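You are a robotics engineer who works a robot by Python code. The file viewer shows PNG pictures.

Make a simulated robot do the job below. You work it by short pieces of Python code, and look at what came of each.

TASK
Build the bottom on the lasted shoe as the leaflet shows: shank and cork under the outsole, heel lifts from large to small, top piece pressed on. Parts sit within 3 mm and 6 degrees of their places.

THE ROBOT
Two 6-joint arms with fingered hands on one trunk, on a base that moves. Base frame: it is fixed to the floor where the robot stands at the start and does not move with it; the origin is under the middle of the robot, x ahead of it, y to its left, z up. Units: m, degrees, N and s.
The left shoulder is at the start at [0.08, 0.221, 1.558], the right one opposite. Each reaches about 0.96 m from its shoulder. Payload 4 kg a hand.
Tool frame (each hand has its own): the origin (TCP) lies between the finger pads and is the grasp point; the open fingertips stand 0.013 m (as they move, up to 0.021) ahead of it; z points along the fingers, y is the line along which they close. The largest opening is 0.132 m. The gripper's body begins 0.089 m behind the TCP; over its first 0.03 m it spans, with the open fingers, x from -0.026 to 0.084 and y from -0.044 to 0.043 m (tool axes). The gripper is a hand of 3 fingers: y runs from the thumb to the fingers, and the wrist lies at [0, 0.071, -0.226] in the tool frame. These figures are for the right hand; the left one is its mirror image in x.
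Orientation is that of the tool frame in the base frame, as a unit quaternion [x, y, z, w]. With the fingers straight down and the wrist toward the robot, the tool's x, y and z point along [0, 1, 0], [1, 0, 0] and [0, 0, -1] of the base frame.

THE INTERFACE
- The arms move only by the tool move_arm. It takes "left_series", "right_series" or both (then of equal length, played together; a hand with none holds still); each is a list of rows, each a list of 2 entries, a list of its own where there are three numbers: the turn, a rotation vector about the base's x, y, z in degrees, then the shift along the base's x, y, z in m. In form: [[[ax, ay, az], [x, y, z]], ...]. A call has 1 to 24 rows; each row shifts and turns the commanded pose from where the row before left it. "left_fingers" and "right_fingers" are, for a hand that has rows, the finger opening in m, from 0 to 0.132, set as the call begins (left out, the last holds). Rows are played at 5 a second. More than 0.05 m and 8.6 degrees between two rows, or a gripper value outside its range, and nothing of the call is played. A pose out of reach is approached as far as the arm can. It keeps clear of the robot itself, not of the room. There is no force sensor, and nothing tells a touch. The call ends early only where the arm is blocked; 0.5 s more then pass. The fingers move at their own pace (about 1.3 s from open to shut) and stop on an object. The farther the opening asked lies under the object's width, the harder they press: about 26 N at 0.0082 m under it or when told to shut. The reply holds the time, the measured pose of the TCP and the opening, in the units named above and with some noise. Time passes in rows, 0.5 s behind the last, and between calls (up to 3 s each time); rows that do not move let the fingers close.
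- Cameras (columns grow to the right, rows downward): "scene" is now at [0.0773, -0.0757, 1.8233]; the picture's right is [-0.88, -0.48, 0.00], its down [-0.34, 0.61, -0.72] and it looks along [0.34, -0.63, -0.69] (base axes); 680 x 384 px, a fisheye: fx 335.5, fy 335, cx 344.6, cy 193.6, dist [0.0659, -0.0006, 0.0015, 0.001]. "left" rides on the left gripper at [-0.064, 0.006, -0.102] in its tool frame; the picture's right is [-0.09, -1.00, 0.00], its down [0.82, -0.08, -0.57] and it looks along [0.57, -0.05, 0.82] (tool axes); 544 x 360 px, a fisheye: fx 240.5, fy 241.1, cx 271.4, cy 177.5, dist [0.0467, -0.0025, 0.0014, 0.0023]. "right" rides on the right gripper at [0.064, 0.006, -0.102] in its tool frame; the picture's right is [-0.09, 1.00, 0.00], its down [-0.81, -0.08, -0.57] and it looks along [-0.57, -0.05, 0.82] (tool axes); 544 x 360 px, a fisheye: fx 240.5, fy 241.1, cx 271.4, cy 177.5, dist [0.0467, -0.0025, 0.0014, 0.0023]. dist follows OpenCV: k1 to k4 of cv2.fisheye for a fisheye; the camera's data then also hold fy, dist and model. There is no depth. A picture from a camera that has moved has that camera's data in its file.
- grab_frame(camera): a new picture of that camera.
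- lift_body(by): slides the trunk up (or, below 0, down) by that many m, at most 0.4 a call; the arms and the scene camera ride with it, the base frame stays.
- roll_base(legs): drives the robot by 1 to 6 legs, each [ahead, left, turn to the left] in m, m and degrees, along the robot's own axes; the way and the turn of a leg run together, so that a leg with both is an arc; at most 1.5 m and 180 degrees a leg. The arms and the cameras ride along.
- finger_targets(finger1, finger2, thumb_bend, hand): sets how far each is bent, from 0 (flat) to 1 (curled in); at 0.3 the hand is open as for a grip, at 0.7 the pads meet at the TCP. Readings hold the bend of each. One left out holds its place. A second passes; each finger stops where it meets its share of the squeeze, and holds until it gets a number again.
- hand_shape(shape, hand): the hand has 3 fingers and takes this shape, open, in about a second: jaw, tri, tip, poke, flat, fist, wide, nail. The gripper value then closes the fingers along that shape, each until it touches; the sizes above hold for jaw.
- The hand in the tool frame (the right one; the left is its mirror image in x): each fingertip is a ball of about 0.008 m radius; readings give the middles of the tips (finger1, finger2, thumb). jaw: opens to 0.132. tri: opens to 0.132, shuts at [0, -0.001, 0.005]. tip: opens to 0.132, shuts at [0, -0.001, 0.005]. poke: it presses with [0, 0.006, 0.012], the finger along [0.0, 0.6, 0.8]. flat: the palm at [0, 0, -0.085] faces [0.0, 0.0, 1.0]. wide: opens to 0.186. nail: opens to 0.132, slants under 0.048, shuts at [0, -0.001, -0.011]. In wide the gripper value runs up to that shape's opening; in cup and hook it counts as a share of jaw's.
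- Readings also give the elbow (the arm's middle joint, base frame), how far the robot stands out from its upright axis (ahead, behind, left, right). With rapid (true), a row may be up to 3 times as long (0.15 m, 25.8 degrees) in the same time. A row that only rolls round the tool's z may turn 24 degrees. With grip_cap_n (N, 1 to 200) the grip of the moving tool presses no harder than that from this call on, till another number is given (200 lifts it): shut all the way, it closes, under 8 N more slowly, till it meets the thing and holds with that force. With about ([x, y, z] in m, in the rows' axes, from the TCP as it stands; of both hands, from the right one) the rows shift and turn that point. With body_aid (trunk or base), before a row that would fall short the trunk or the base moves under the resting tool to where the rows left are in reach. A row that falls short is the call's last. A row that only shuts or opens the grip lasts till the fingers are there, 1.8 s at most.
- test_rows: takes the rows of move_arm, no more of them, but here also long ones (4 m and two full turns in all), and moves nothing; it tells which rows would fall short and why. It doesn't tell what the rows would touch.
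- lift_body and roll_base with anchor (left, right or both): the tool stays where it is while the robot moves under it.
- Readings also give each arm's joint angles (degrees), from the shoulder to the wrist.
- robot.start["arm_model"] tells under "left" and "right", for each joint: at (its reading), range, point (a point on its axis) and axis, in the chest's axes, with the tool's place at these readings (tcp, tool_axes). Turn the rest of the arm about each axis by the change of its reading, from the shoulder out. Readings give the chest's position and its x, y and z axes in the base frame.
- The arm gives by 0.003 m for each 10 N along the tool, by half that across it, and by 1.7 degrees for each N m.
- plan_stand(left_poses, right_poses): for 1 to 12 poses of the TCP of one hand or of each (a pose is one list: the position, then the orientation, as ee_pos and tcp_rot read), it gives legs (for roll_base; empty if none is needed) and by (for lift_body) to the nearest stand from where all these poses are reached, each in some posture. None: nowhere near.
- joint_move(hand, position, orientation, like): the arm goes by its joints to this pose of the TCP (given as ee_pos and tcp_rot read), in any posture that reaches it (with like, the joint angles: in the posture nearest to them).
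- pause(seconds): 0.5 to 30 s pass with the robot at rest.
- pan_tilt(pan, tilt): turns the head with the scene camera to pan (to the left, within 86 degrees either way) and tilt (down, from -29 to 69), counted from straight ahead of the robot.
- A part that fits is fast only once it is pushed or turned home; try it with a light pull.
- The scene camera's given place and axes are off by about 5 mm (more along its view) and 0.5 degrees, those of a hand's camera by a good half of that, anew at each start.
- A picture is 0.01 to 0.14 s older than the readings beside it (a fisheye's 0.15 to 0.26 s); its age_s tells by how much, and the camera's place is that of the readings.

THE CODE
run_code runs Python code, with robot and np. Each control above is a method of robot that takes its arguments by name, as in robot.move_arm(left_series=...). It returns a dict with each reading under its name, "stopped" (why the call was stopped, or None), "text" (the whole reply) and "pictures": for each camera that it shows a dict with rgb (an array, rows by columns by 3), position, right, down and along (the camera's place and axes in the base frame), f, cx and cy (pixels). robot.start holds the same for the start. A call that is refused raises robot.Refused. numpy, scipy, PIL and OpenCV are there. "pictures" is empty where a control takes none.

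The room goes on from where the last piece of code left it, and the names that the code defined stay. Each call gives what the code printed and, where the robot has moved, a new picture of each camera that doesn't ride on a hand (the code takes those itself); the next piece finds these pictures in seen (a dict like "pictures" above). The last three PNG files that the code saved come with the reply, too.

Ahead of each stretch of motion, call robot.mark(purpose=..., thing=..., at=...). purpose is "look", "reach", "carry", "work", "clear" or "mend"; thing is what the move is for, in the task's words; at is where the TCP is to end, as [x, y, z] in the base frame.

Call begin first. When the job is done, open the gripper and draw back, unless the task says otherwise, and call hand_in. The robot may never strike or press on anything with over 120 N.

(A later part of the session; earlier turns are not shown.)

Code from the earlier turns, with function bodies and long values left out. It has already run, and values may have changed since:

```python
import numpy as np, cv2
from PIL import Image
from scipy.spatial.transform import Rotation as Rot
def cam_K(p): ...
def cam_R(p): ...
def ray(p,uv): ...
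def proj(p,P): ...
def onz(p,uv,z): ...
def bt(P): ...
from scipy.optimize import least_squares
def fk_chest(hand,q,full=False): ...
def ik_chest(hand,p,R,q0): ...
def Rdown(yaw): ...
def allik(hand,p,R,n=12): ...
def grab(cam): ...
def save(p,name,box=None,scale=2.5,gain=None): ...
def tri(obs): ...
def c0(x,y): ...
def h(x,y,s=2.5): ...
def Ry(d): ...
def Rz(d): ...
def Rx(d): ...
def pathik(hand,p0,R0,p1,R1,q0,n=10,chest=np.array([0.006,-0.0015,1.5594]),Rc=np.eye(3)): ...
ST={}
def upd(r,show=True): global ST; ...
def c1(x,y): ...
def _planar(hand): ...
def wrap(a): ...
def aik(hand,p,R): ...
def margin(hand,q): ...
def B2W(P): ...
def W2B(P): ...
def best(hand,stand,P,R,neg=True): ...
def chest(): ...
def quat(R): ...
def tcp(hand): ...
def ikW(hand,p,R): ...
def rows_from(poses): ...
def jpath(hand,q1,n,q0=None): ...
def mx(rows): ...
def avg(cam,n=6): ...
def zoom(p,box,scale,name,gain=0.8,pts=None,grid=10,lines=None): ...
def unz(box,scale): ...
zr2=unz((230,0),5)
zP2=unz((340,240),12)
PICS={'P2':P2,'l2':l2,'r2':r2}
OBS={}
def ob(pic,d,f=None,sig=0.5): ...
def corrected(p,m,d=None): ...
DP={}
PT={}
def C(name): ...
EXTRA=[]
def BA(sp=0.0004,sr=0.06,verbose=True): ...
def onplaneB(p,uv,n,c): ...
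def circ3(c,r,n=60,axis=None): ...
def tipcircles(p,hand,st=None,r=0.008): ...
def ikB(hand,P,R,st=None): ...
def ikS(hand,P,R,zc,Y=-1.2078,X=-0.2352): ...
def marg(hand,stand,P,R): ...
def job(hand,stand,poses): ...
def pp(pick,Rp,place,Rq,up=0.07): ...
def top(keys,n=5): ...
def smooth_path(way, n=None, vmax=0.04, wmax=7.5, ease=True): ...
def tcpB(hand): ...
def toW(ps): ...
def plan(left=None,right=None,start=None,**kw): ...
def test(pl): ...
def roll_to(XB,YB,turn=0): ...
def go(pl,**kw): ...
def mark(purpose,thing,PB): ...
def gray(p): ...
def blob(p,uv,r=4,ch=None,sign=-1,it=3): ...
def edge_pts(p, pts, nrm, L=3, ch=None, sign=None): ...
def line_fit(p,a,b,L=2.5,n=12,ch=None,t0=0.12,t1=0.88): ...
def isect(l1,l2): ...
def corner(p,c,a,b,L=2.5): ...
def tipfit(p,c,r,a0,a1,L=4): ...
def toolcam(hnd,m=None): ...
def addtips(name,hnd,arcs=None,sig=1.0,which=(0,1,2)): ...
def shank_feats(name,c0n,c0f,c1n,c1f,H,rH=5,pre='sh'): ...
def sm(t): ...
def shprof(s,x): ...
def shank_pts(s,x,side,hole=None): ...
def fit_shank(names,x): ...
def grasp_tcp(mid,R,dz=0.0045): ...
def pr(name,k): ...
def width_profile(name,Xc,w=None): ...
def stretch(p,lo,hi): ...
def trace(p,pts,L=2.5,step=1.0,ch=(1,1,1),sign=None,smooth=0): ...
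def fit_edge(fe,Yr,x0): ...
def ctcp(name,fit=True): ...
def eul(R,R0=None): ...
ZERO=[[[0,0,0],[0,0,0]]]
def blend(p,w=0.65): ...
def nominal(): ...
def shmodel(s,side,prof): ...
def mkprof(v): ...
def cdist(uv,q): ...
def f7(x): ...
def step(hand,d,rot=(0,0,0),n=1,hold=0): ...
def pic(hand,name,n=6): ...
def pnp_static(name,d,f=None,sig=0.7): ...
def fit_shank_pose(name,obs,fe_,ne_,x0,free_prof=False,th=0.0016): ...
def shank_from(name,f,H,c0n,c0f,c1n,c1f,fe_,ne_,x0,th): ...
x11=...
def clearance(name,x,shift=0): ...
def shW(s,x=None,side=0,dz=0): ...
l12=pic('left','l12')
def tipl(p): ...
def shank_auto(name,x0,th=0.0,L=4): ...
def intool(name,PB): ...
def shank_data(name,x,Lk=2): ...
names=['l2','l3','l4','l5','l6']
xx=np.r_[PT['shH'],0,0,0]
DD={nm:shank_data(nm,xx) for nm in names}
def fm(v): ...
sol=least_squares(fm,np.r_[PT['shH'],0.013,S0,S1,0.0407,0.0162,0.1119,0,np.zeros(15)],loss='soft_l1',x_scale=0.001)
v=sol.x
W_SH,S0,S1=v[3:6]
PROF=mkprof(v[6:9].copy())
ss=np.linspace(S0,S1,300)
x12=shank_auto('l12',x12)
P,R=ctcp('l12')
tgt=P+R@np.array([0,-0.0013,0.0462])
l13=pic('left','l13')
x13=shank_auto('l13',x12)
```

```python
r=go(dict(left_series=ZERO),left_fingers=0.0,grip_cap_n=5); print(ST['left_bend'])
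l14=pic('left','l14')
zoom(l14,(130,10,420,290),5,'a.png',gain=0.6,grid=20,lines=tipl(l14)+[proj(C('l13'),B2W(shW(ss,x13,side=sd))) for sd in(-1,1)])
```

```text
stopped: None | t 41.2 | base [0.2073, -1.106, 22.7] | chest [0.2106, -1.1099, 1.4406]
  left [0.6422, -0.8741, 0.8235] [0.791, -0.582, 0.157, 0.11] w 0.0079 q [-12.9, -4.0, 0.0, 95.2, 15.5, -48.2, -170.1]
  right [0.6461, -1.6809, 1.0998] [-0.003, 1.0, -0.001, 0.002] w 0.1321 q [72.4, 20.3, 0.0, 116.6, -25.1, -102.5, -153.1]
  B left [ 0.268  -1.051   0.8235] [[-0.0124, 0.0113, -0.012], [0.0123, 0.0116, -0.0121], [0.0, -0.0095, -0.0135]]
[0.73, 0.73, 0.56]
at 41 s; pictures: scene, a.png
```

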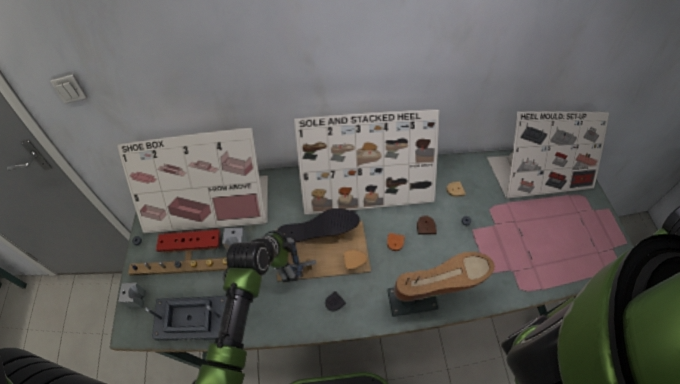

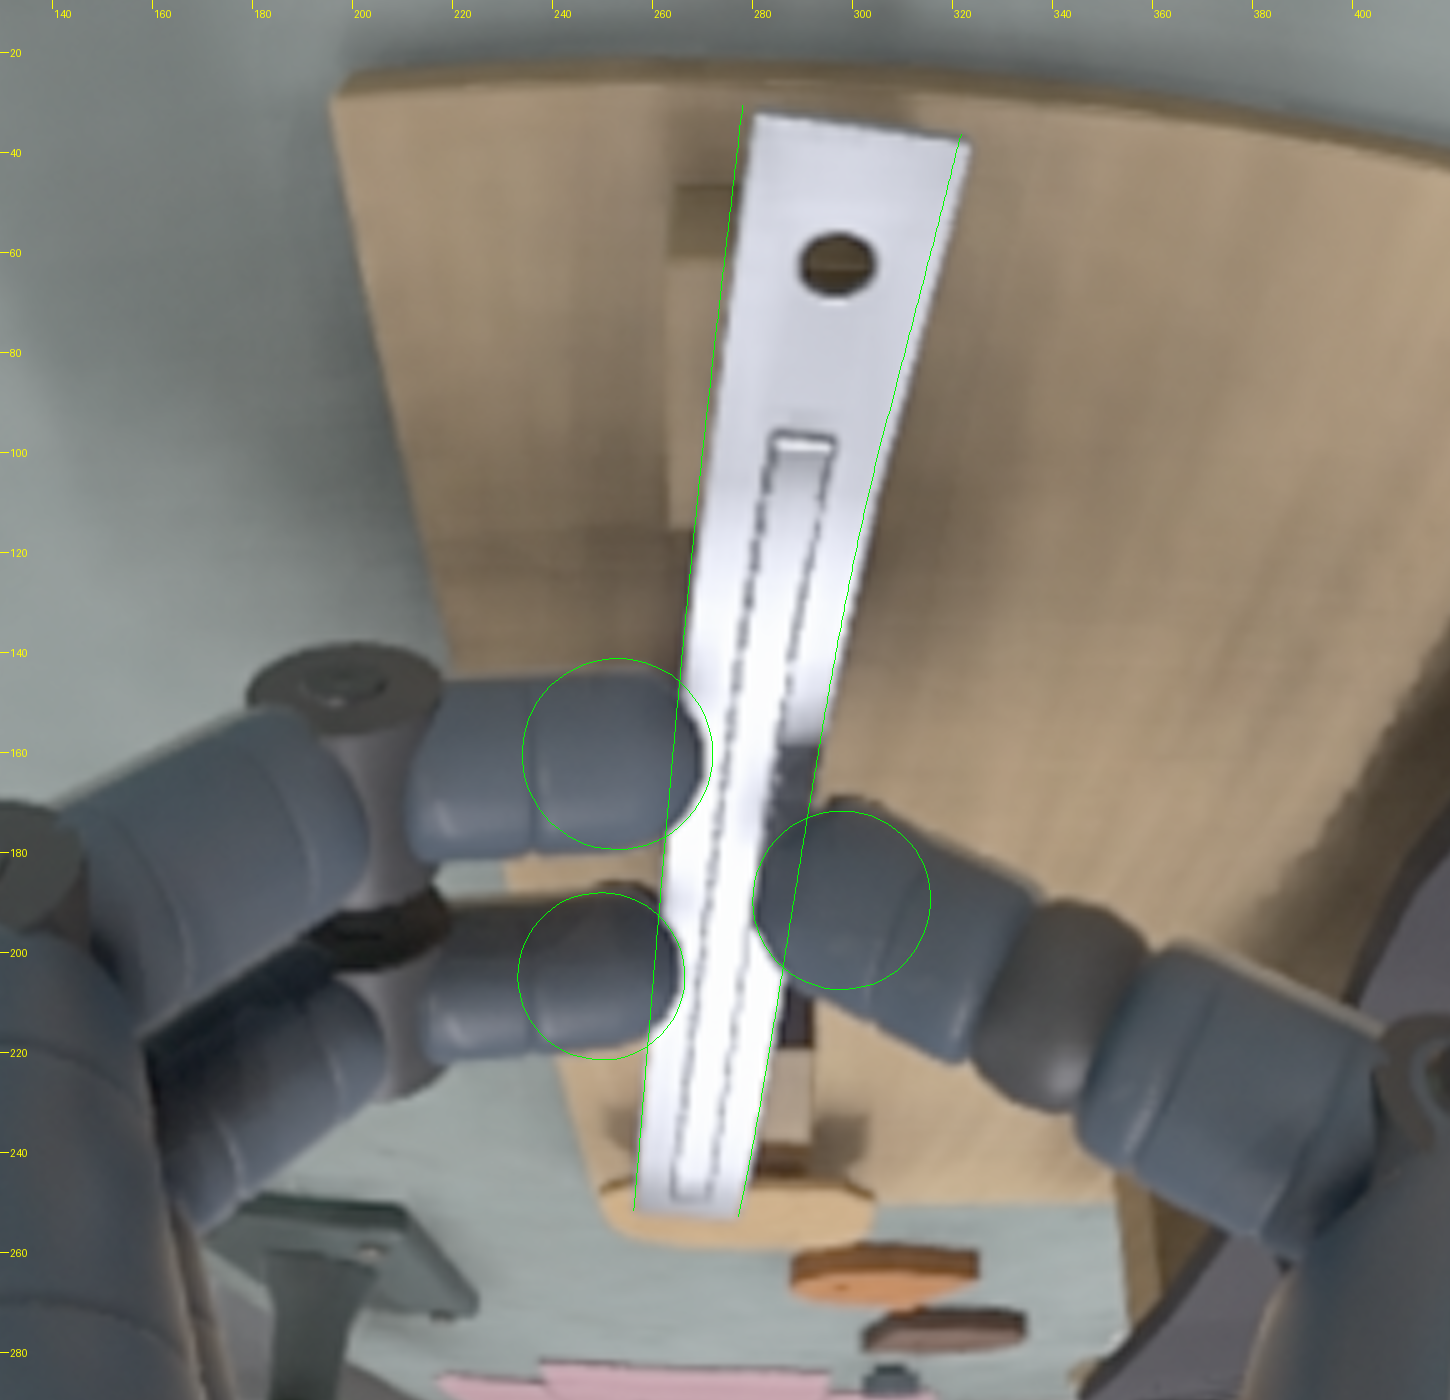

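```python
mark('carry','shank',[0.1405,-1.385,0.95])
r=go(step('left',[0,0.002,0.024],n=3)); print(ST['left_bend'])
l15=pic('left','l15'); x15=shank_auto('l15',x13+[0,0.002,0.024,0,0,0])
print(intool('l15',shW([0,0.0435,0.0545,0.0655,S1],x15)))
zoom(l15,(130,10,420,290),5,'a.png',gain=0.6,grid=20,lines=tipl(l15)+[proj(C('l15'),B2W(shW(ss,x15,side=sd))) for sd in(-1,1)])
```

```text
stopped: None | t 42.3 | base [0.2074, -1.1061, 22.7] | chest [0.2121, -1.1109, 1.4402]
  left [0.6412, -0.8731, 0.8453] [0.791, -0.581, 0.155, 0.111] w 0.006 q [-12.6, -4.2, 0.0, 99.0, 15.0, -51.9, -169.3]
  right [0.6463, -1.6809, 1.0999] [-0.003, 1.0, -0.002, 0.002] w 0.1321 q [72.4, 20.3, 0.0, 116.7, -25.1, -102.6, -153.1]
  B left [ 0.2674 -1.0497  0.8453] [[-0.0122, 0.0102, -0.0122], [0.0124, 0.0103, -0.0127], [0.0, -0.0095, -0.0135]]
[0.74, 0.73, 0.57]
l15 [ 0.2756 -0.9926  0.841 ] [ 4.5117  5.4244 -7.9218] bias -0.27 rms 0.56
[[-0.0543 -0.0036 -0.018 ]
 [-0.0123 -0.0015 -0.005 ]
 [-0.0001 -0.0013 -0.0048]
 [ 0.0124 -0.0012 -0.0052]
 [ 0.0571 -0.0006 -0.005 ]]
at 42 s; pictures: scene, a.png
```

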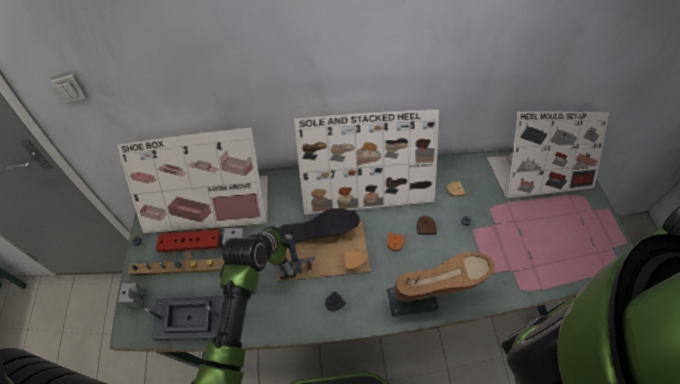

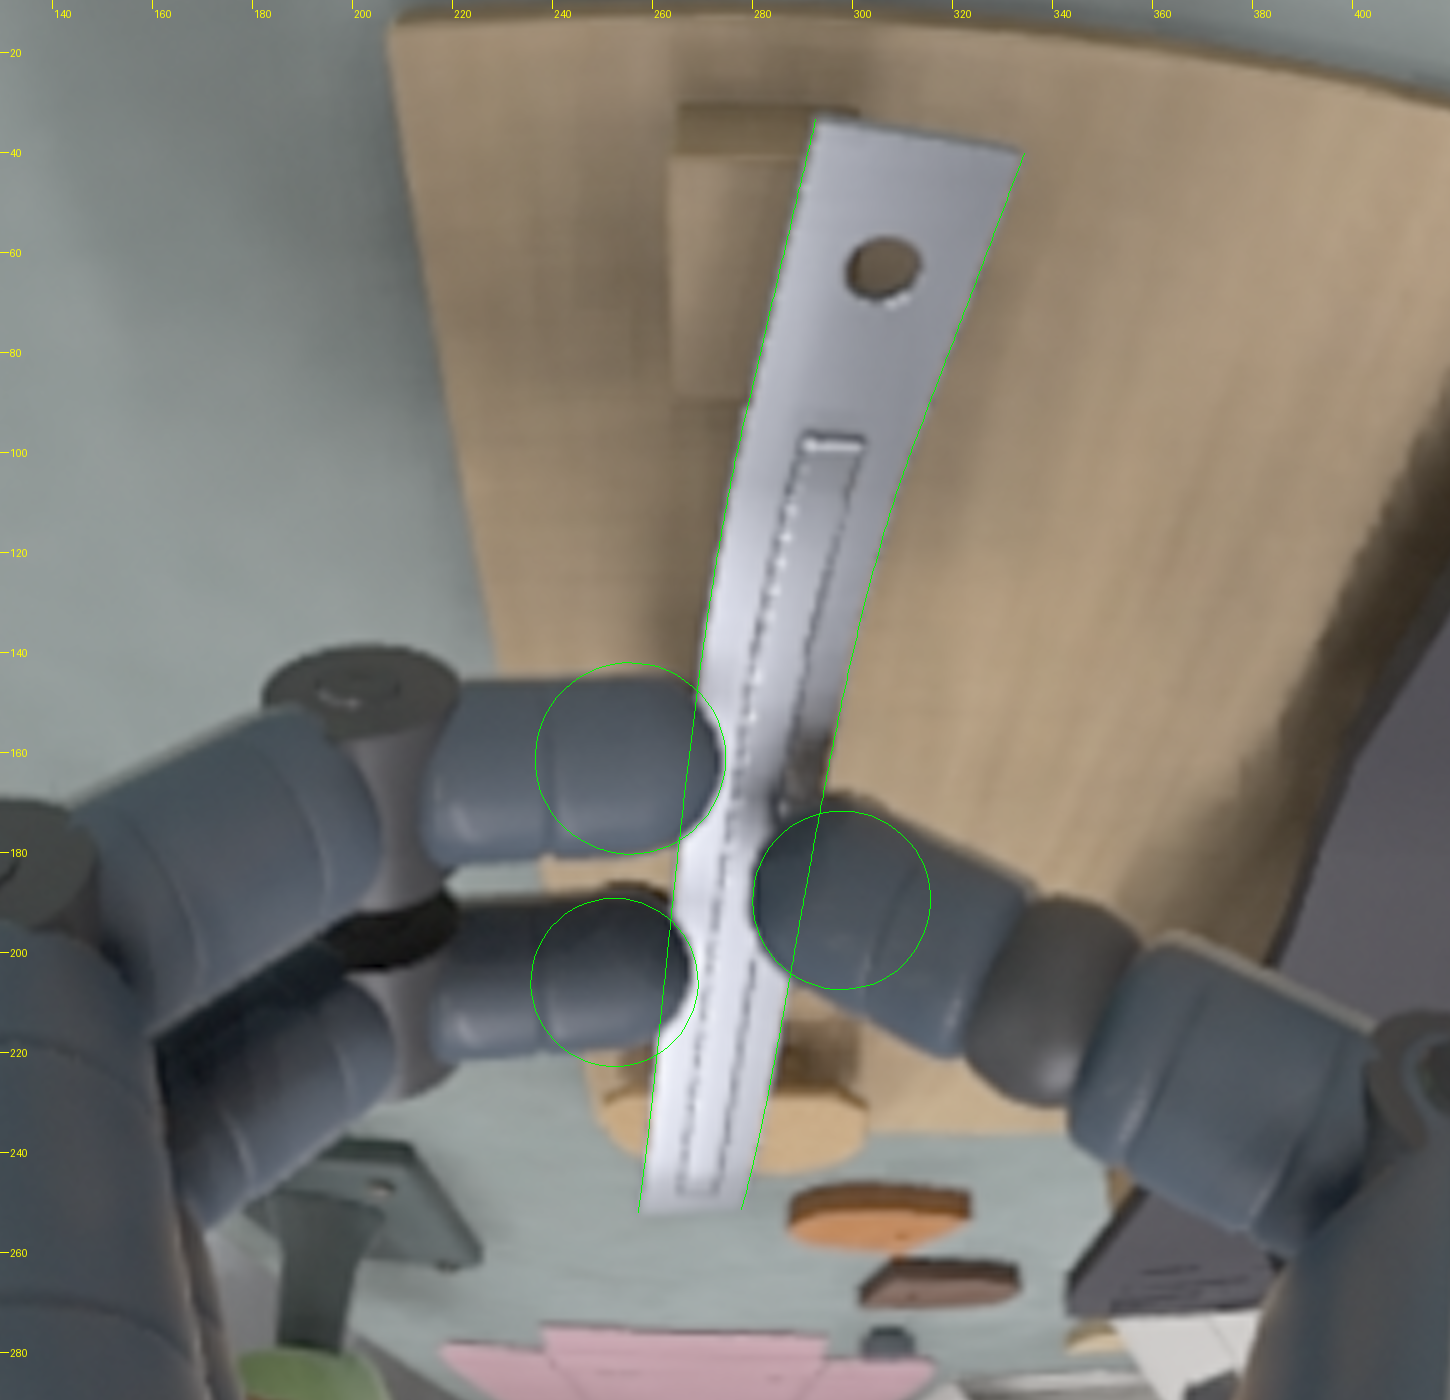

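```python
def fingermask(p,uv,pad=3):
    tc=toolcam(p['cam']); ok=np.ones(len(uv),bool)
    for t in p['st'][p['cam']+'_fingertips']:
        t=np.array(t); c=proj(tc,t)[0]; r=np.linalg.norm(proj(tc,circ3(t,0.0085,axis=t-tc['position']))-c,axis=1).mean()
        ok&=np.abs(uv[:,1]-c[1])>r+pad
    return ok
def shank_auto(name,x0,L=3,mask=True,prior=(3,10,10),ch=(-0.6,0,1.6),show=None):
    p=PICS[name]; x=x0.copy()
    for it in range(3):
        R=Rot.from_rotvec(x[3:6]).as_matrix(); T=lambda M:proj(C(name),B2W(M@R.T+x[:3])); data=[]
        def add(Mf,Mi,Lk,w=1.0):
            uv=T(Mf); nr=T(Mi)-uv; d=np.gradient(uv,axis=0); d/=np.linalg.norm(d,axis=1)[:,None]; n2=np.c_[-d[:,1],d[:,0]]; n2*=np.sign((n2*nr).sum(1))[:,None]
            q,st=edge_pts(p,uv,n2,Lk,ch=ch,sign=1); ok=st>0.35*np.percentile(st,75)
            if mask: ok&=fingermask(p,uv)
            data.append((Mf[ok],q[ok],n2[ok],w))
        s=np.linspace(-0.008,0.103,60); Lk=L if it==0 else 2
        for sd in(-1,1): add(shmodel(s,sd,PROF),shmodel(s,0,PROF),Lk)
        for se,di in((S0,0.002),(S1,-0.002)):
            w=np.linspace(-0.8,0.8,10); add(np.vstack([shmodel(se,a,PROF) for a in w]),np.vstack([shmodel(se+di,a,PROF) for a in w]),Lk,1.5)
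        t=np.linspace(0,2*np.pi,25)[:-1]; ring=np.c_[np.cos(t),np.sin(t),0*t]; add(ring*0.0026,ring*0.004,Lk,1.5)
        def f(v):
            R=Rot.from_rotvec(v[3:6]).as_matrix(); T=lambda M:proj(C(name),B2W(M@R.T+v[:3]))
            res=[(((T(M*(v[7]/0.0026 if j==4 else 1))-q)*n).sum(1)-v[6])*w/0.6 for j,(M,q,n,w) in enumerate(data)]
            return np.r_[np.concatenate(res),v[6]/0.3,(v[3:6]-x0[3:6])/np.radians(prior)]
        s_=least_squares(f,np.r_[x[:6],0,0.0026],loss='soft_l1',x_scale=0.001); x=s_.x[:6]
    print(name,x[:3],np.degrees(x[3:]),'bias',s_.x[6].round(2),'hole r',s_.x[7].round(5),'rms',np.std(s_.fun).round(2))
    if show: zoom(p,show,5,'a.png',gain=0.6,grid=20,pts=np.vstack([d[1] for d in data]),lines=[proj(C(name),B2W(shW(ss,x,side=sd))) for sd in(-1,1)])
    return x
_=shank_auto('l13',x13); _=shank_auto('l14',x13)
x15=shank_auto('l15',x15,show=(230,10,370,290))
def inhand(name,x):
    P,R=ctcp(name); return R.T@(x[:3]-P),R.T@Rot.from_rotvec(x[3:6]).as_matrix()
hS=inhand('l15',x15); print(hS[0],eul(hS[1].T))
def hand_for(hh,holeB,Rpart=np.eye(3)):
    R=Rpart@hh[1].T; return np.array(holeB)-R@hh[0],R
Pq,Rq=hand_for(hS,[0.1405,-1.332,0.995]); print(Pq,ikB('left',Pq,Rq))
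```

```text
l13 [ 0.2729 -0.9931  0.8187] [ 3.7156 -0.5066 -4.5742] bias -0.02 hole r 0.00263 rms 0.27
l14 [ 0.273  -0.9939  0.8197] [ 3.7536 -0.6204 -4.9059] bias -0.02 hole r 0.0026 rms 0.31
l15 [ 0.2757 -0.993   0.8402] [ 4.2057  5.6701 -8.102 ] bias -0.09 hole r 0.00256 rms 0.48
[-0.0543 -0.0038 -0.0171] [-25.96  -6.76   2.4 ]
[ 0.1397 -1.3884  1.0032] ([-66.0, 13.0, 0.0, 102.0, -34.0, -75.0, -106.0], np.float64(39.8))
at 42 s; pictures: a.png
```

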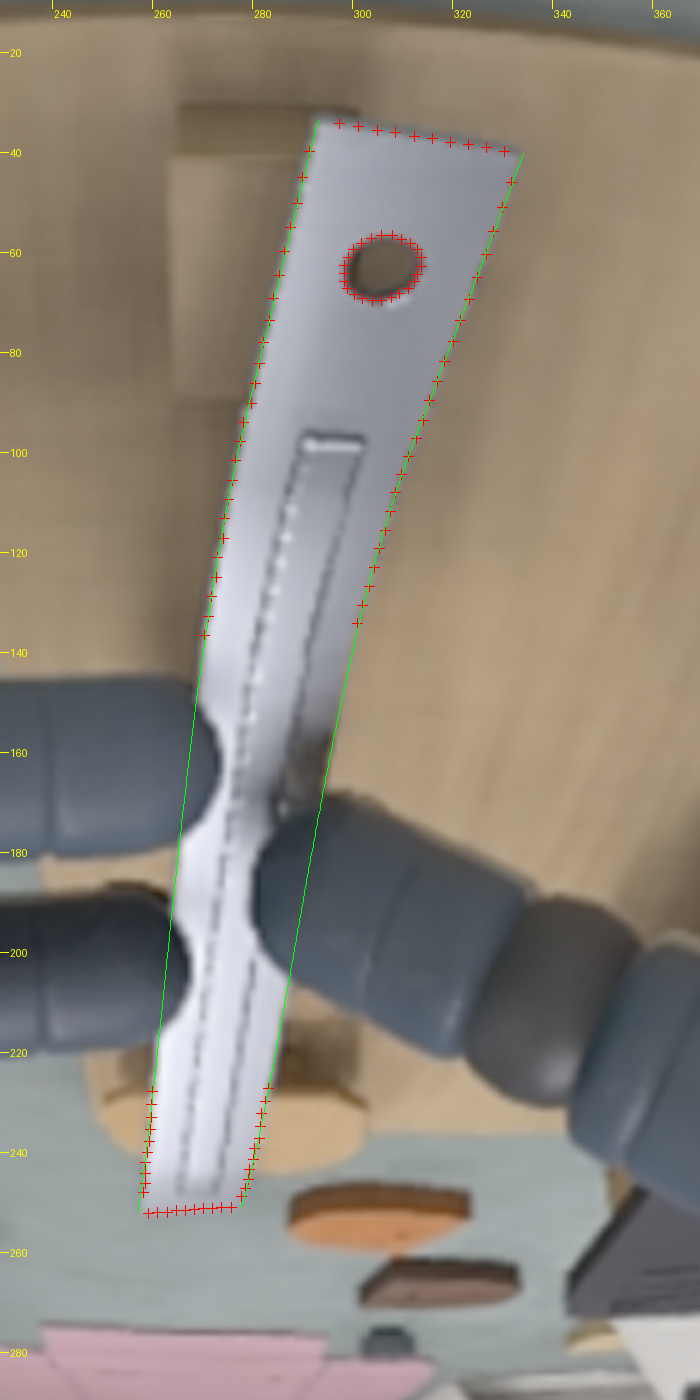

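```python
P,R=ctcp('l15')
def slerp(R0,R1,s): return Rot.from_rotvec(Rot.from_matrix(R1@R0.T).as_rotvec()*s).as_matrix()@R0
pl=plan(left=[([0.260,-1.085,0.925],slerp(R,Rq,0.35)),([0.228,-1.21,1.015],slerp(R,Rq,0.8)),([0.188,-1.335,1.03],Rq)],start={'left':(P,R)},vmax=0.032); test(pl)
r=go(pl)
l16=pic('left','l16')
zoom(l16,(0,0,544,360),3,'a.png',grid=20,pts=[pr('l16',k) for k in('pin0t','pin1t','pin1b','sl1n','sl1f','cvA','cvB')])
```

```text
left rows 12 max [1.52 0.04] min margin 2.6 end q [ -57.   12.    0.  109.  -28.  -76. -116.]
every row is in reach
left fingertips at the last pose, as now bent (base frame): [[0.658, -1.157, 1.036], [0.666, -1.177, 1.046], [0.68, -1.158, 1.044]]
stopped: None | t 45.3 | base [0.2074, -1.106, 22.7] | chest [0.2106, -1.1091, 1.4395]
  left [0.6739, -1.1673, 1.0295] [0.818, -0.527, 0.217, 0.079] w 0.0053 q [-57.1, 11.6, 0.0, 109.6, -27.3, -76.6, -115.9]
  right [0.6462, -1.6806, 1.0999] [-0.003, 1.0, -0.002, 0.002] w 0.1321 q [72.4, 20.2, 0.0, 116.9, -25.1, -102.7, -153.1]
  B left [ 0.1876 -1.3347  1.0295] [[-0.0123, 0.0094, -0.0108], [0.0124, 0.0111, -0.0113], [-0.0004, -0.0093, -0.0123]]
at 45 s; pictures: scene, a.png
```

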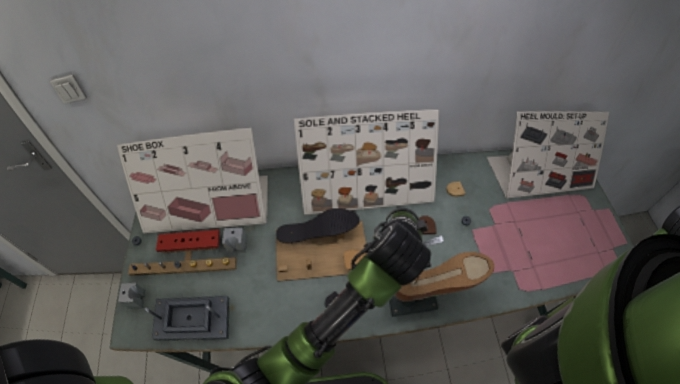

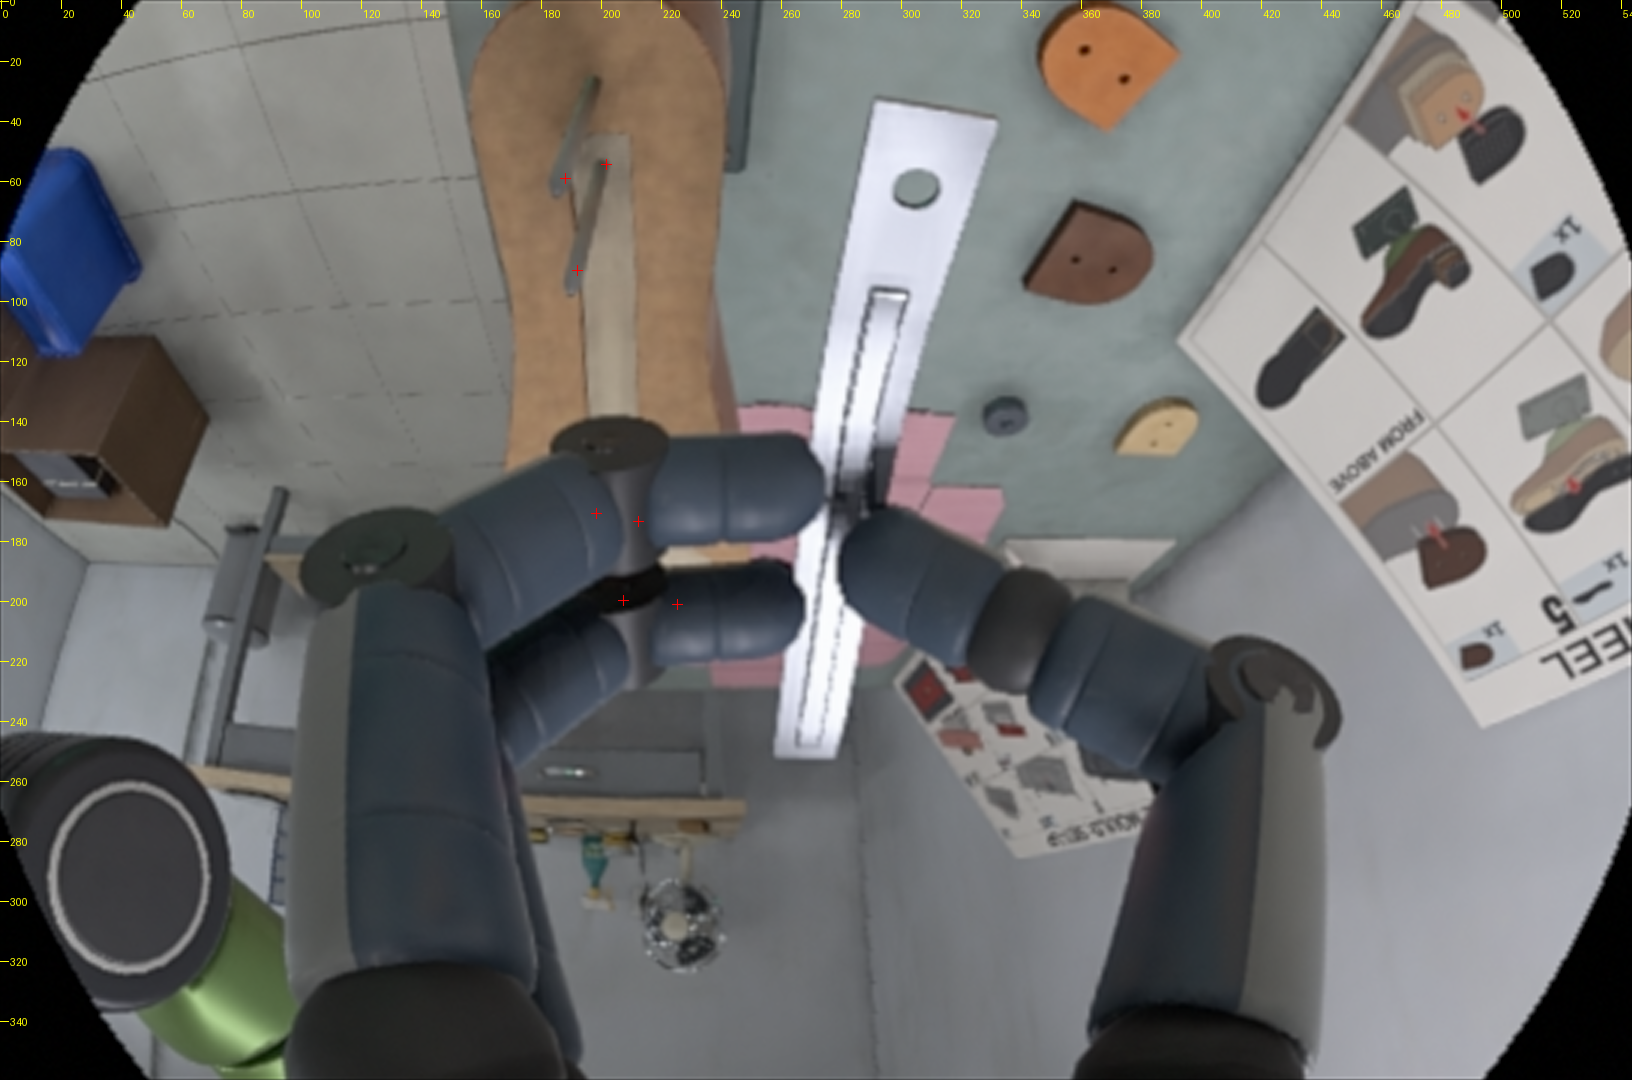

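```python
x16=shank_auto('l16',np.r_[ctcp('l16')[0]+ctcp('l16')[1]@hS[0],0,0,0],ch=(0.3,0,0.7)); h16=inhand('l16',x16); print(h16[0],eul(h16[1].T))
zoom(l16,(165,15,235,110),14,'a.png',gain=0.8)
zoom(l16,(300,0,420,165),8,'b.png',gain=0.8)
zoom(l16,(390,0,544,250),6,'c.png',gain=0.9)
```

```text
l16 [ 0.1888 -1.2789  1.0195] [-1.2991 -3.0486  0.9151] bias 0.01 hole r 0.00275 rms 0.34
[-0.0542 -0.0038 -0.0147] [-24.61  -3.25   2.07]
at 45 s; pictures: a.png, b.png, c.png
```

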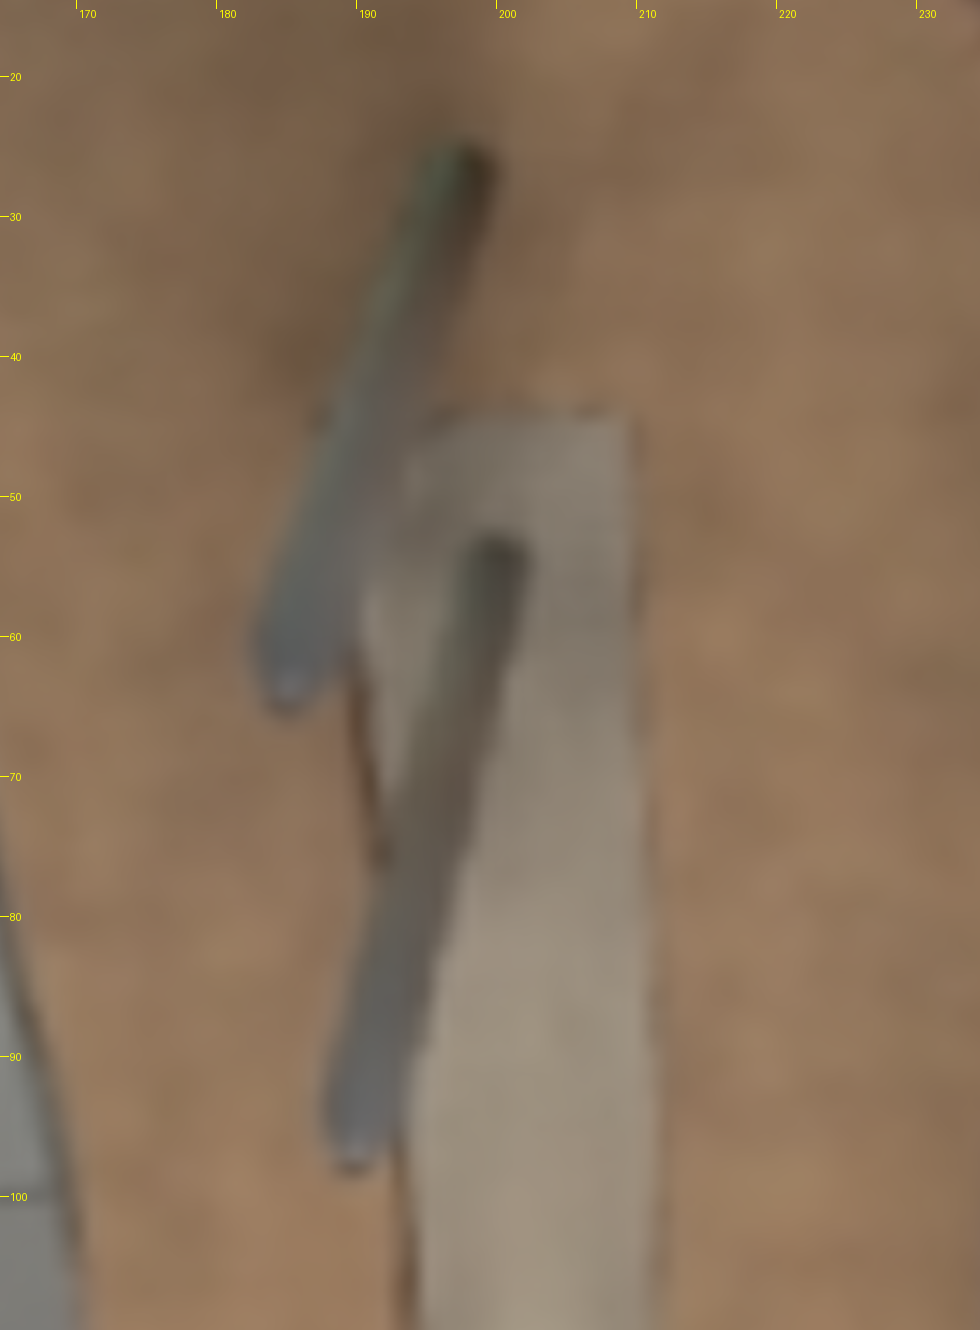

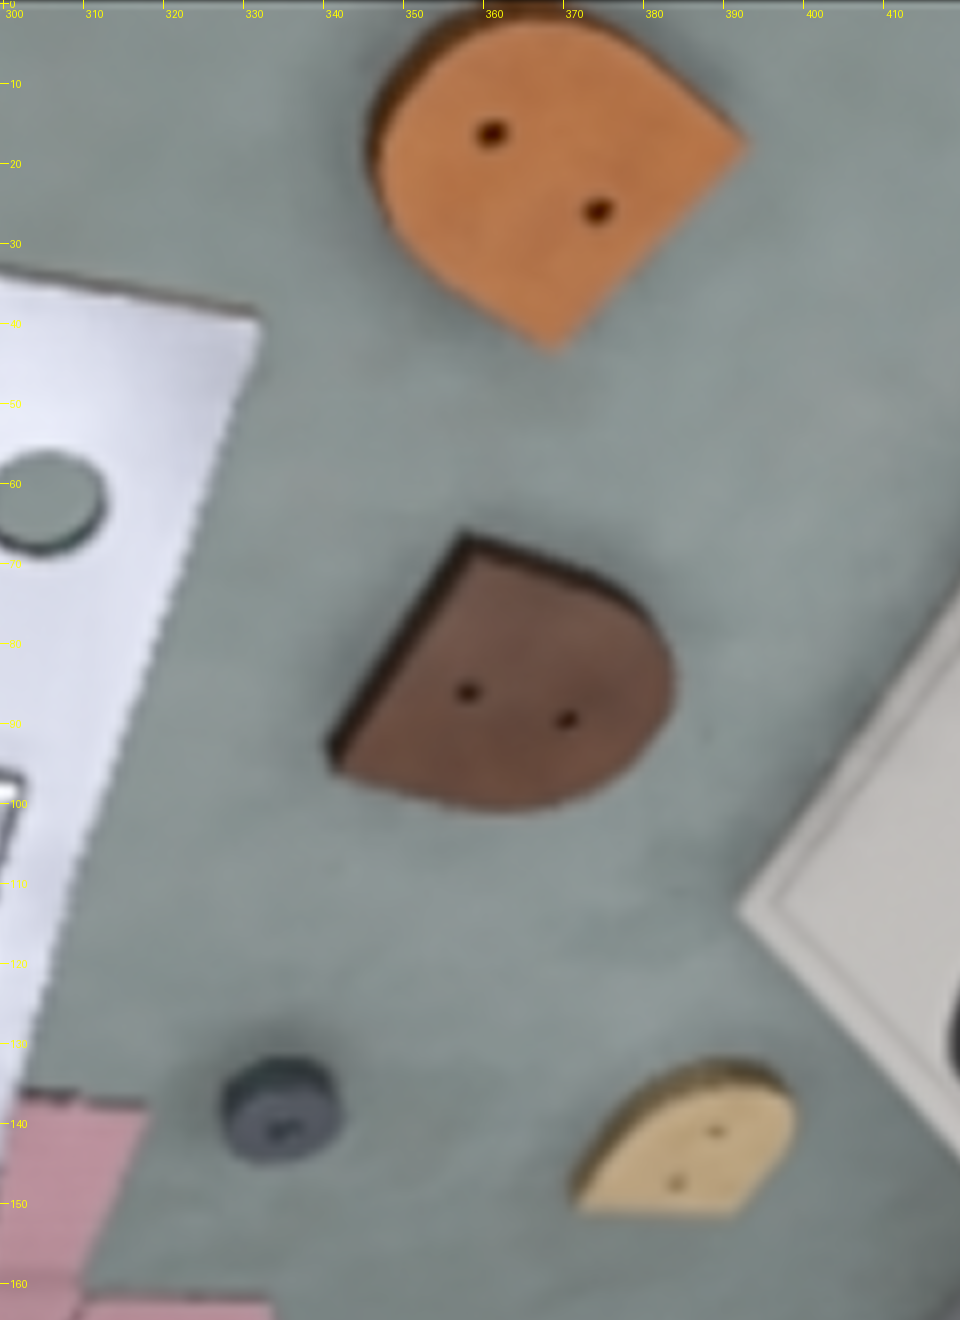

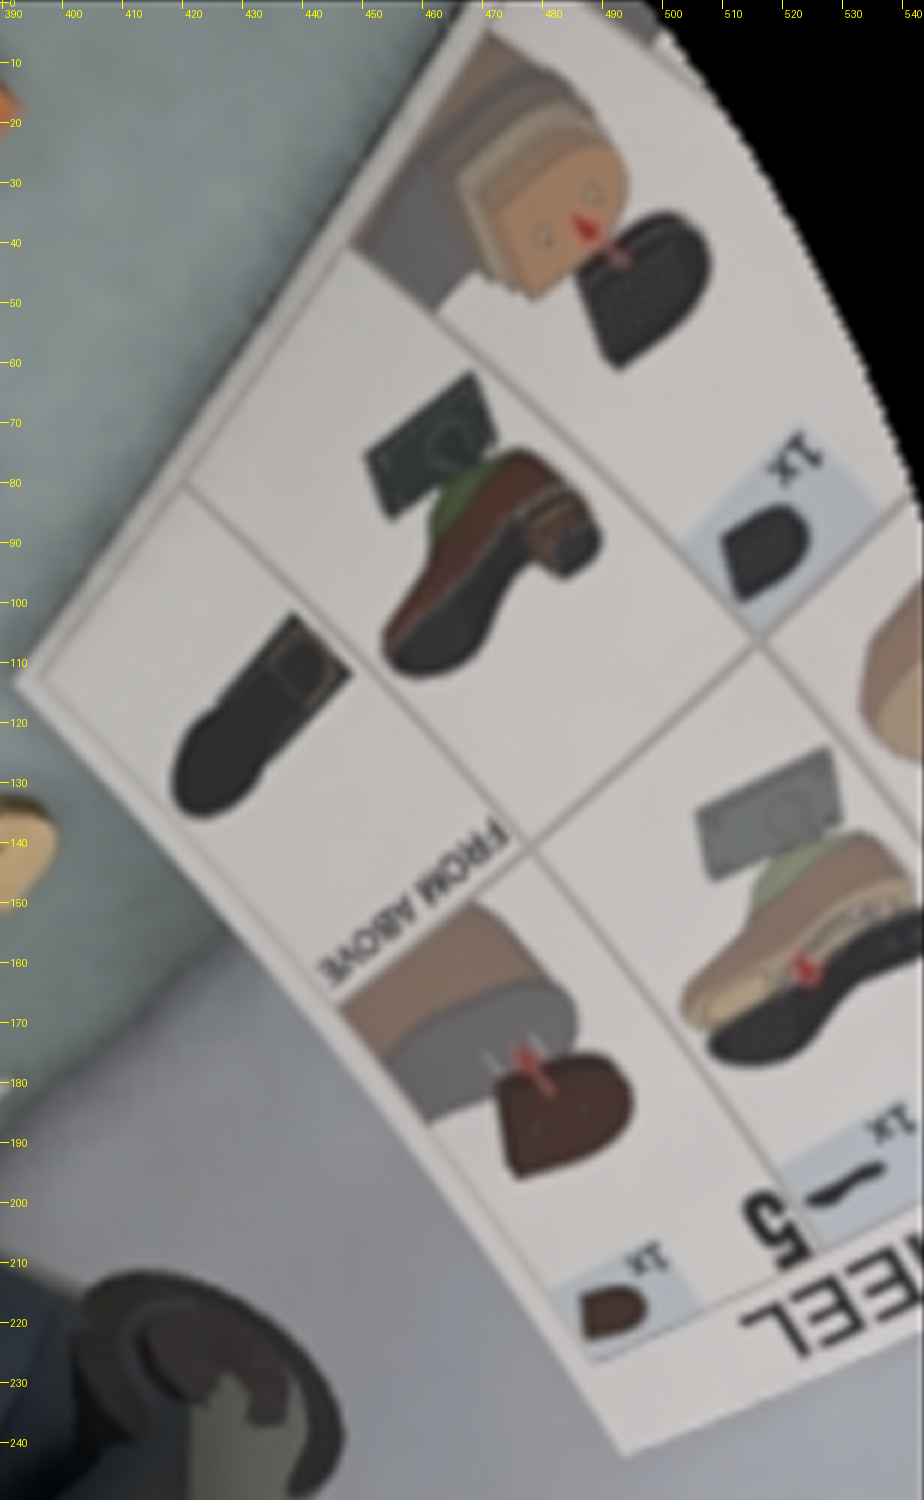

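```python
za=unz((165,15),14); zb=unz((300,0),8)
ob('l16',dict(pin0t=(289,686,.7),pin1t=(353,1145,.7),pin0b=(462,172,.8),pin1b=(497,562,.7),sl0f=(631,412,.7)),za)
ob('l16',{k:tuple(blob(l16,zb(*v),r_))+(sg,) for k,v,r_,sg in(('orH0',(491,133),3.5,.25),('orH1',(597,210),3.5,.25),('brH1',(468,692),3,.25),('brH0',(567,719),3,.25),('tnH0',(716,1131),2.2,.35),('tnH1',(677,1183),2.2,.35),('nut',(282,1130),2.5,.4))})
ob('l16',dict(brCl=(470,553,.7),brCr=(335,772,.7),pink=(152,1104,.6),lfBR=(735,910,1),tnCn=(578,1211,.7),tnCf=(738,1216,.7)),zb)
for pn in('P2','r2','r3'):
    for k in('pin0t','pin1t'): OBS[(pn,k)]=(OBS[(pn,k)][0],1.5)
ob('P2',dict(pin0b=(266,542,.8),sl0f=(332,497,.8)),zP2)
ob('r3',dict(sl0f=(1172,246,1)),zr2); ob('r2',dict(sl0f=(1340,472,1)),zr2)
EXTRA[1:]=[lambda X,M:np.r_[(X('pin0t')-X('pin0b'))[:2]/0.0002,(X('pin1t')-X('pin1b'))[:2]/0.0002,(X('pin0t')-X('pin1t'))[2]/0.0002,
   [(np.linalg.norm(X(a)-X(b))-np.linalg.norm(X('pin0t')-X('pin1t')))/0.0002 for a,b in(('orH0','orH1'),('brH0','brH1'),('tnH0','tnH1'),('soH0','soH1'))]]]
BA(sp=0.0006,sr=0.08,verbose=['pin0t','pin1t','pin0b','pin1b','sl0f','sl1n','sl1f','orH0','orH1','brH0','brH1','tnH0','tnH1','nut','pink','shH','soH0','soH1','cvA','cvB'])
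print({k:(np.round(v[:3]*1000,1).tolist(),np.degrees(v[3:]).round(2).tolist()) for k,v in DP.items()})
```

```text
cost 100.27179021610114 dof 233
scene mm [6.8 2.9 7.1] deg [-0.35  0.39 -0.75] +- [3.2 3.3 2.4] [0.21 0.2  0.16]
left mm [-3.  -3.2  1.9] deg [0.03 0.01 0.  ] +- [0.3 0.3 0.4] [0.12 0.12 0.08]
right mm [ 2.2  0.2 -1.1] deg [ 0.   -0.04  0.17] +- [1.9 1.8 1.4] [0.19 0.18 0.15]
brH0    [ 0.3743 -1.4469  0.8085] +- [1.1 1.2 1.3] {'P2': 0.5, 'l16': 0.0, 'r2': 0.1, 'r3': 0.1}
brH1    [ 0.3505 -1.4444  0.8086] +- [1.  1.2 1.2] {'P2': 0.5, 'l16': 0.0, 'l2': 0.1, 'r2': 0.1, 'r3': 0.2}
cvA     [ 0.1566 -1.5131  0.9714] +- [1.2 2.  3.2] {'P2': 0.8, 'r2': 0.2}
cvB     [ 0.1343 -1.5132  0.97  ] +- [1.2 1.9 3.1] {'P2': 0.3, 'r2': 0.1}
nut     [ 0.3606 -1.5792  0.8133] +- [1.4 1.5 1.6] {'P2': 0.3, 'l16': 0.4, 'l2': 0.7, 'r2': 0.1, 'r3': 0.1}
orH0    [ 0.308  -1.3341  0.8089] +- [0.7 1.  1. ] {'P2': 0.4, 'l16': 0.1, 'l2': 0.1, 'l3': 0.1, 'l4': 0.2, 'r3': 0.2}
orH1    [ 0.3305 -1.3422  0.8088] +- [0.8 1.  1. ] {'P2': 0.2, 'l16': 0.1, 'l2': 0.1, 'l3': 0.1, 'l4': 0.1, 'r3': 0.2}
pin0b   [ 0.1387 -1.3103  0.9369] +- [0.7 1.  1.7] {'P2': 0.5, 'l16': 0.1}
pin0t   [ 0.1387 -1.3103  0.9794] +- [0.6 1.  1. ] {'P2': 1.0, 'l16': 0.2, 'r2': 0.2, 'r3': 1.0}
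pin1b   [ 0.1388 -1.3342  0.9343] +- [0.6 1.  1.1] {'P2': 0.6, 'l16': 0.2, 'r2': 0.2, 'r3': 0.1}
pin1t   [ 0.1388 -1.3342  0.9794] +- [0.6 1.  1. ] {'P2': 1.1, 'l16': 0.1, 'r2': 0.7, 'r3': 0.3}
pink    [ 0.3312 -1.5925  0.7999] +- [1.4 1.6 1.7] {'P2': 0.1, 'l16': 0.9, 'l2': 0.3, 'l3': 0.5, 'l4': 0.7, 'l5': 0.6, 'l6': 0.8, 'r2': 0.4, 'r3': 0.6}
shH     [ 0.2695 -1.0036  0.8168] +- [0.4 0.8 1.3] {'l2': 0.1, 'l3': 0.2, 'l4': 0.0, 'l5': 0.0, 'l6': 0.0}
sl0f    [ 0.1463 -1.3232  0.9372] +- [0.7 1.  1.3] {'P2': 0.1, 'l16': 0.1, 'r2': 0.1, 'r3': 0.4}
sl1f    [ 0.1455 -1.4404  0.9732] +- [1.1 1.7 2.1] {'P2': 0.4, 'r2': 0.2}
sl1n    [ 0.1319 -1.4384  0.9718] +- [1.1 1.7 2.1] {'P2': 0.0, 'r2': 0.0}
soH0    [ 0.3749 -1.014   0.8257] +- [0.9 0.8 1. ] {'l2': 0.2, 'l3': 0.5, 'l4': 0.2, 'l5': 0.2}
soH1    [ 0.3745 -1.0378  0.8258] +- [0.7 0.8 0.9] {'P2': 0.4, 'l2': 0.1, 'l3': 0.2, 'l4': 0.1, 'l5': 0.2}
tnH0    [ 0.4886 -1.5722  0.8079] +- [2.  1.6 1.8] {'l16': 0.1, 'r2': 0.1}
tnH1    [ 0.4899 -1.5961  0.8081] +- [2.  1.7 1.8] {'P2': 0.4, 'l16': 0.0, 'r2': 0.1}
{'P2': ([0.1, 0.0, 0.1], [-0.01, 0.01, -0.02]), 'l2': ([-0.0, 0.0, -0.2], [-0.01, -0.01, -0.04]), 'r2': ([-0.0, -0.2, -0.1], [0.02, -0.01, -0.01]), 'l3': ([0.9, -0.2, 0.2], [0.0, 0.1, 0.04]), 'l4': ([-0.4, 0.3, 0.4], [-0.01, 0.02, -0.03]), 'r3': ([0.1, 0.3, 0.1], [-0.02, 0.01, 0.02]), 'l5': ([-0.1, -0.2, 0.5], [0.01, -0.02, 0.03]), 'l6': ([0.0, 0.5, -0.5], [-0.02, 0.0, -0.0]), 'l7': ([0.2, 0.3, -0.4], [-0.02, 0.01, 0.0]), 'l16': ([0.1, -0.0, 0.2], [0.0, -0.04, 0.02])}
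at 45 s; pictures: none, as the robot has not moved
```

```python
for nm,x0 in(('l13',x13),('l14',x13),('l15',x15),('l16',x16)):
    for ch in((-0.6,0,1.6),(0.3,0,0.7)):
        x=shank_auto(nm,x0,ch=ch); hh=inhand(nm,x); print('     ',ch,intool(nm,shW([0,0.0435,0.0655,S1],x)).ravel(),eul(hh[1].T))
x16=shank_auto('l16',x16,ch=(0.3,0,0.7),show=(230,10,370,290))
d=np.abs(l16['rgb']-l15['rgb']); 
im=np.hstack([np.asarray(zoom(p,(280,25,345,110),10,None,gain=0.8)) for p in(l14,l15,l16)]); Image.fromarray(im).save('b.png')
```

```text
l13 [ 0.2729 -0.9933  0.8185] [ 3.6728 -0.4544 -4.7375] bias -0.03 hole r 0.00262 rms 0.27
      (-0.6, 0, 1.6) [-0.0546 -0.     -0.0177 -0.0124  0.     -0.005   0.0122  0.0001 -0.0055  0.0569  0.0001 -0.0057] [-25.78  -0.07   0.08]
l13 [ 0.273  -0.9934  0.8182] [ 3.6838 -0.5884 -4.7012] bias -0.0 hole r 0.00264 rms 0.36
      (0.3, 0, 0.7) [-0.0545 -0.0001 -0.0175 -0.0124 -0.     -0.0047  0.0123  0.     -0.0052  0.057   0.0001 -0.0053] [-25.8    0.07   0.07]
l14 [ 0.273  -0.9941  0.8196] [ 3.7068 -0.4813 -5.0933] bias -0.03 hole r 0.0026 rms 0.32
      (-0.6, 0, 1.6) [-0.0541 -0.0008 -0.0175 -0.0119 -0.0004 -0.0048  0.0127 -0.0002 -0.0052  0.0574  0.0001 -0.0054] [-25.75  -0.18   0.48]
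l14 [ 0.2731 -0.9943  0.8192] [ 3.7192 -0.7267 -5.0374] bias 0.02 hole r 0.00264 rms 0.42
      (0.3, 0, 0.7) [-0.0541 -0.0008 -0.0171 -0.0119 -0.0004 -0.0044  0.0128 -0.0002 -0.0048  0.0575  0.0001 -0.005 ] [-25.77   0.07   0.47]
l15 [ 0.2757 -0.9932  0.84  ] [ 4.1701  5.7704 -8.2844] bias -0.09 hole r 0.00256 rms 0.49
      (-0.6, 0, 1.6) [-0.0541 -0.0038 -0.0168 -0.012  -0.0015 -0.0041  0.0127 -0.0011 -0.0045  0.0573 -0.0004 -0.0046] [-25.92  -6.89   2.57]
l15 [ 0.2757 -0.9933  0.8399] [ 4.1055  5.8584 -8.3293] bias -0.14 hole r 0.00255 rms 0.5
      (0.3, 0, 0.7) [-0.0541 -0.0038 -0.0167 -0.012  -0.0015 -0.004   0.0127 -0.0011 -0.0045  0.0574 -0.0004 -0.0046] [-25.85  -6.98   2.59]
l16 [ 0.189  -1.2794  1.0191] [-1.38   -3.0304  0.7046] bias 0.03 hole r 0.00276 rms 0.34
      (-0.6, 0, 1.6) [-0.054  -0.0038 -0.0144 -0.0116 -0.002  -0.0026  0.013  -0.0014 -0.0036  0.0577 -0.0004 -0.0048] [-24.52  -3.3    2.23]
l16 [ 0.189  -1.2794  1.0192] [-1.358  -2.9884  0.6909] bias 0.01 hole r 0.00275 rms 0.34
      (0.3, 0, 0.7) [-0.054  -0.0038 -0.0144 -0.0116 -0.002  -0.0027  0.013  -0.0014 -0.0037  0.0577 -0.0003 -0.0048] [-24.54  -3.34   2.23]
l16 [ 0.189  -1.2794  1.0192] [-1.358  -2.9884  0.6909] bias 0.01 hole r 0.00275 rms 0.34
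at 45 s; pictures: a.png, b.png
```

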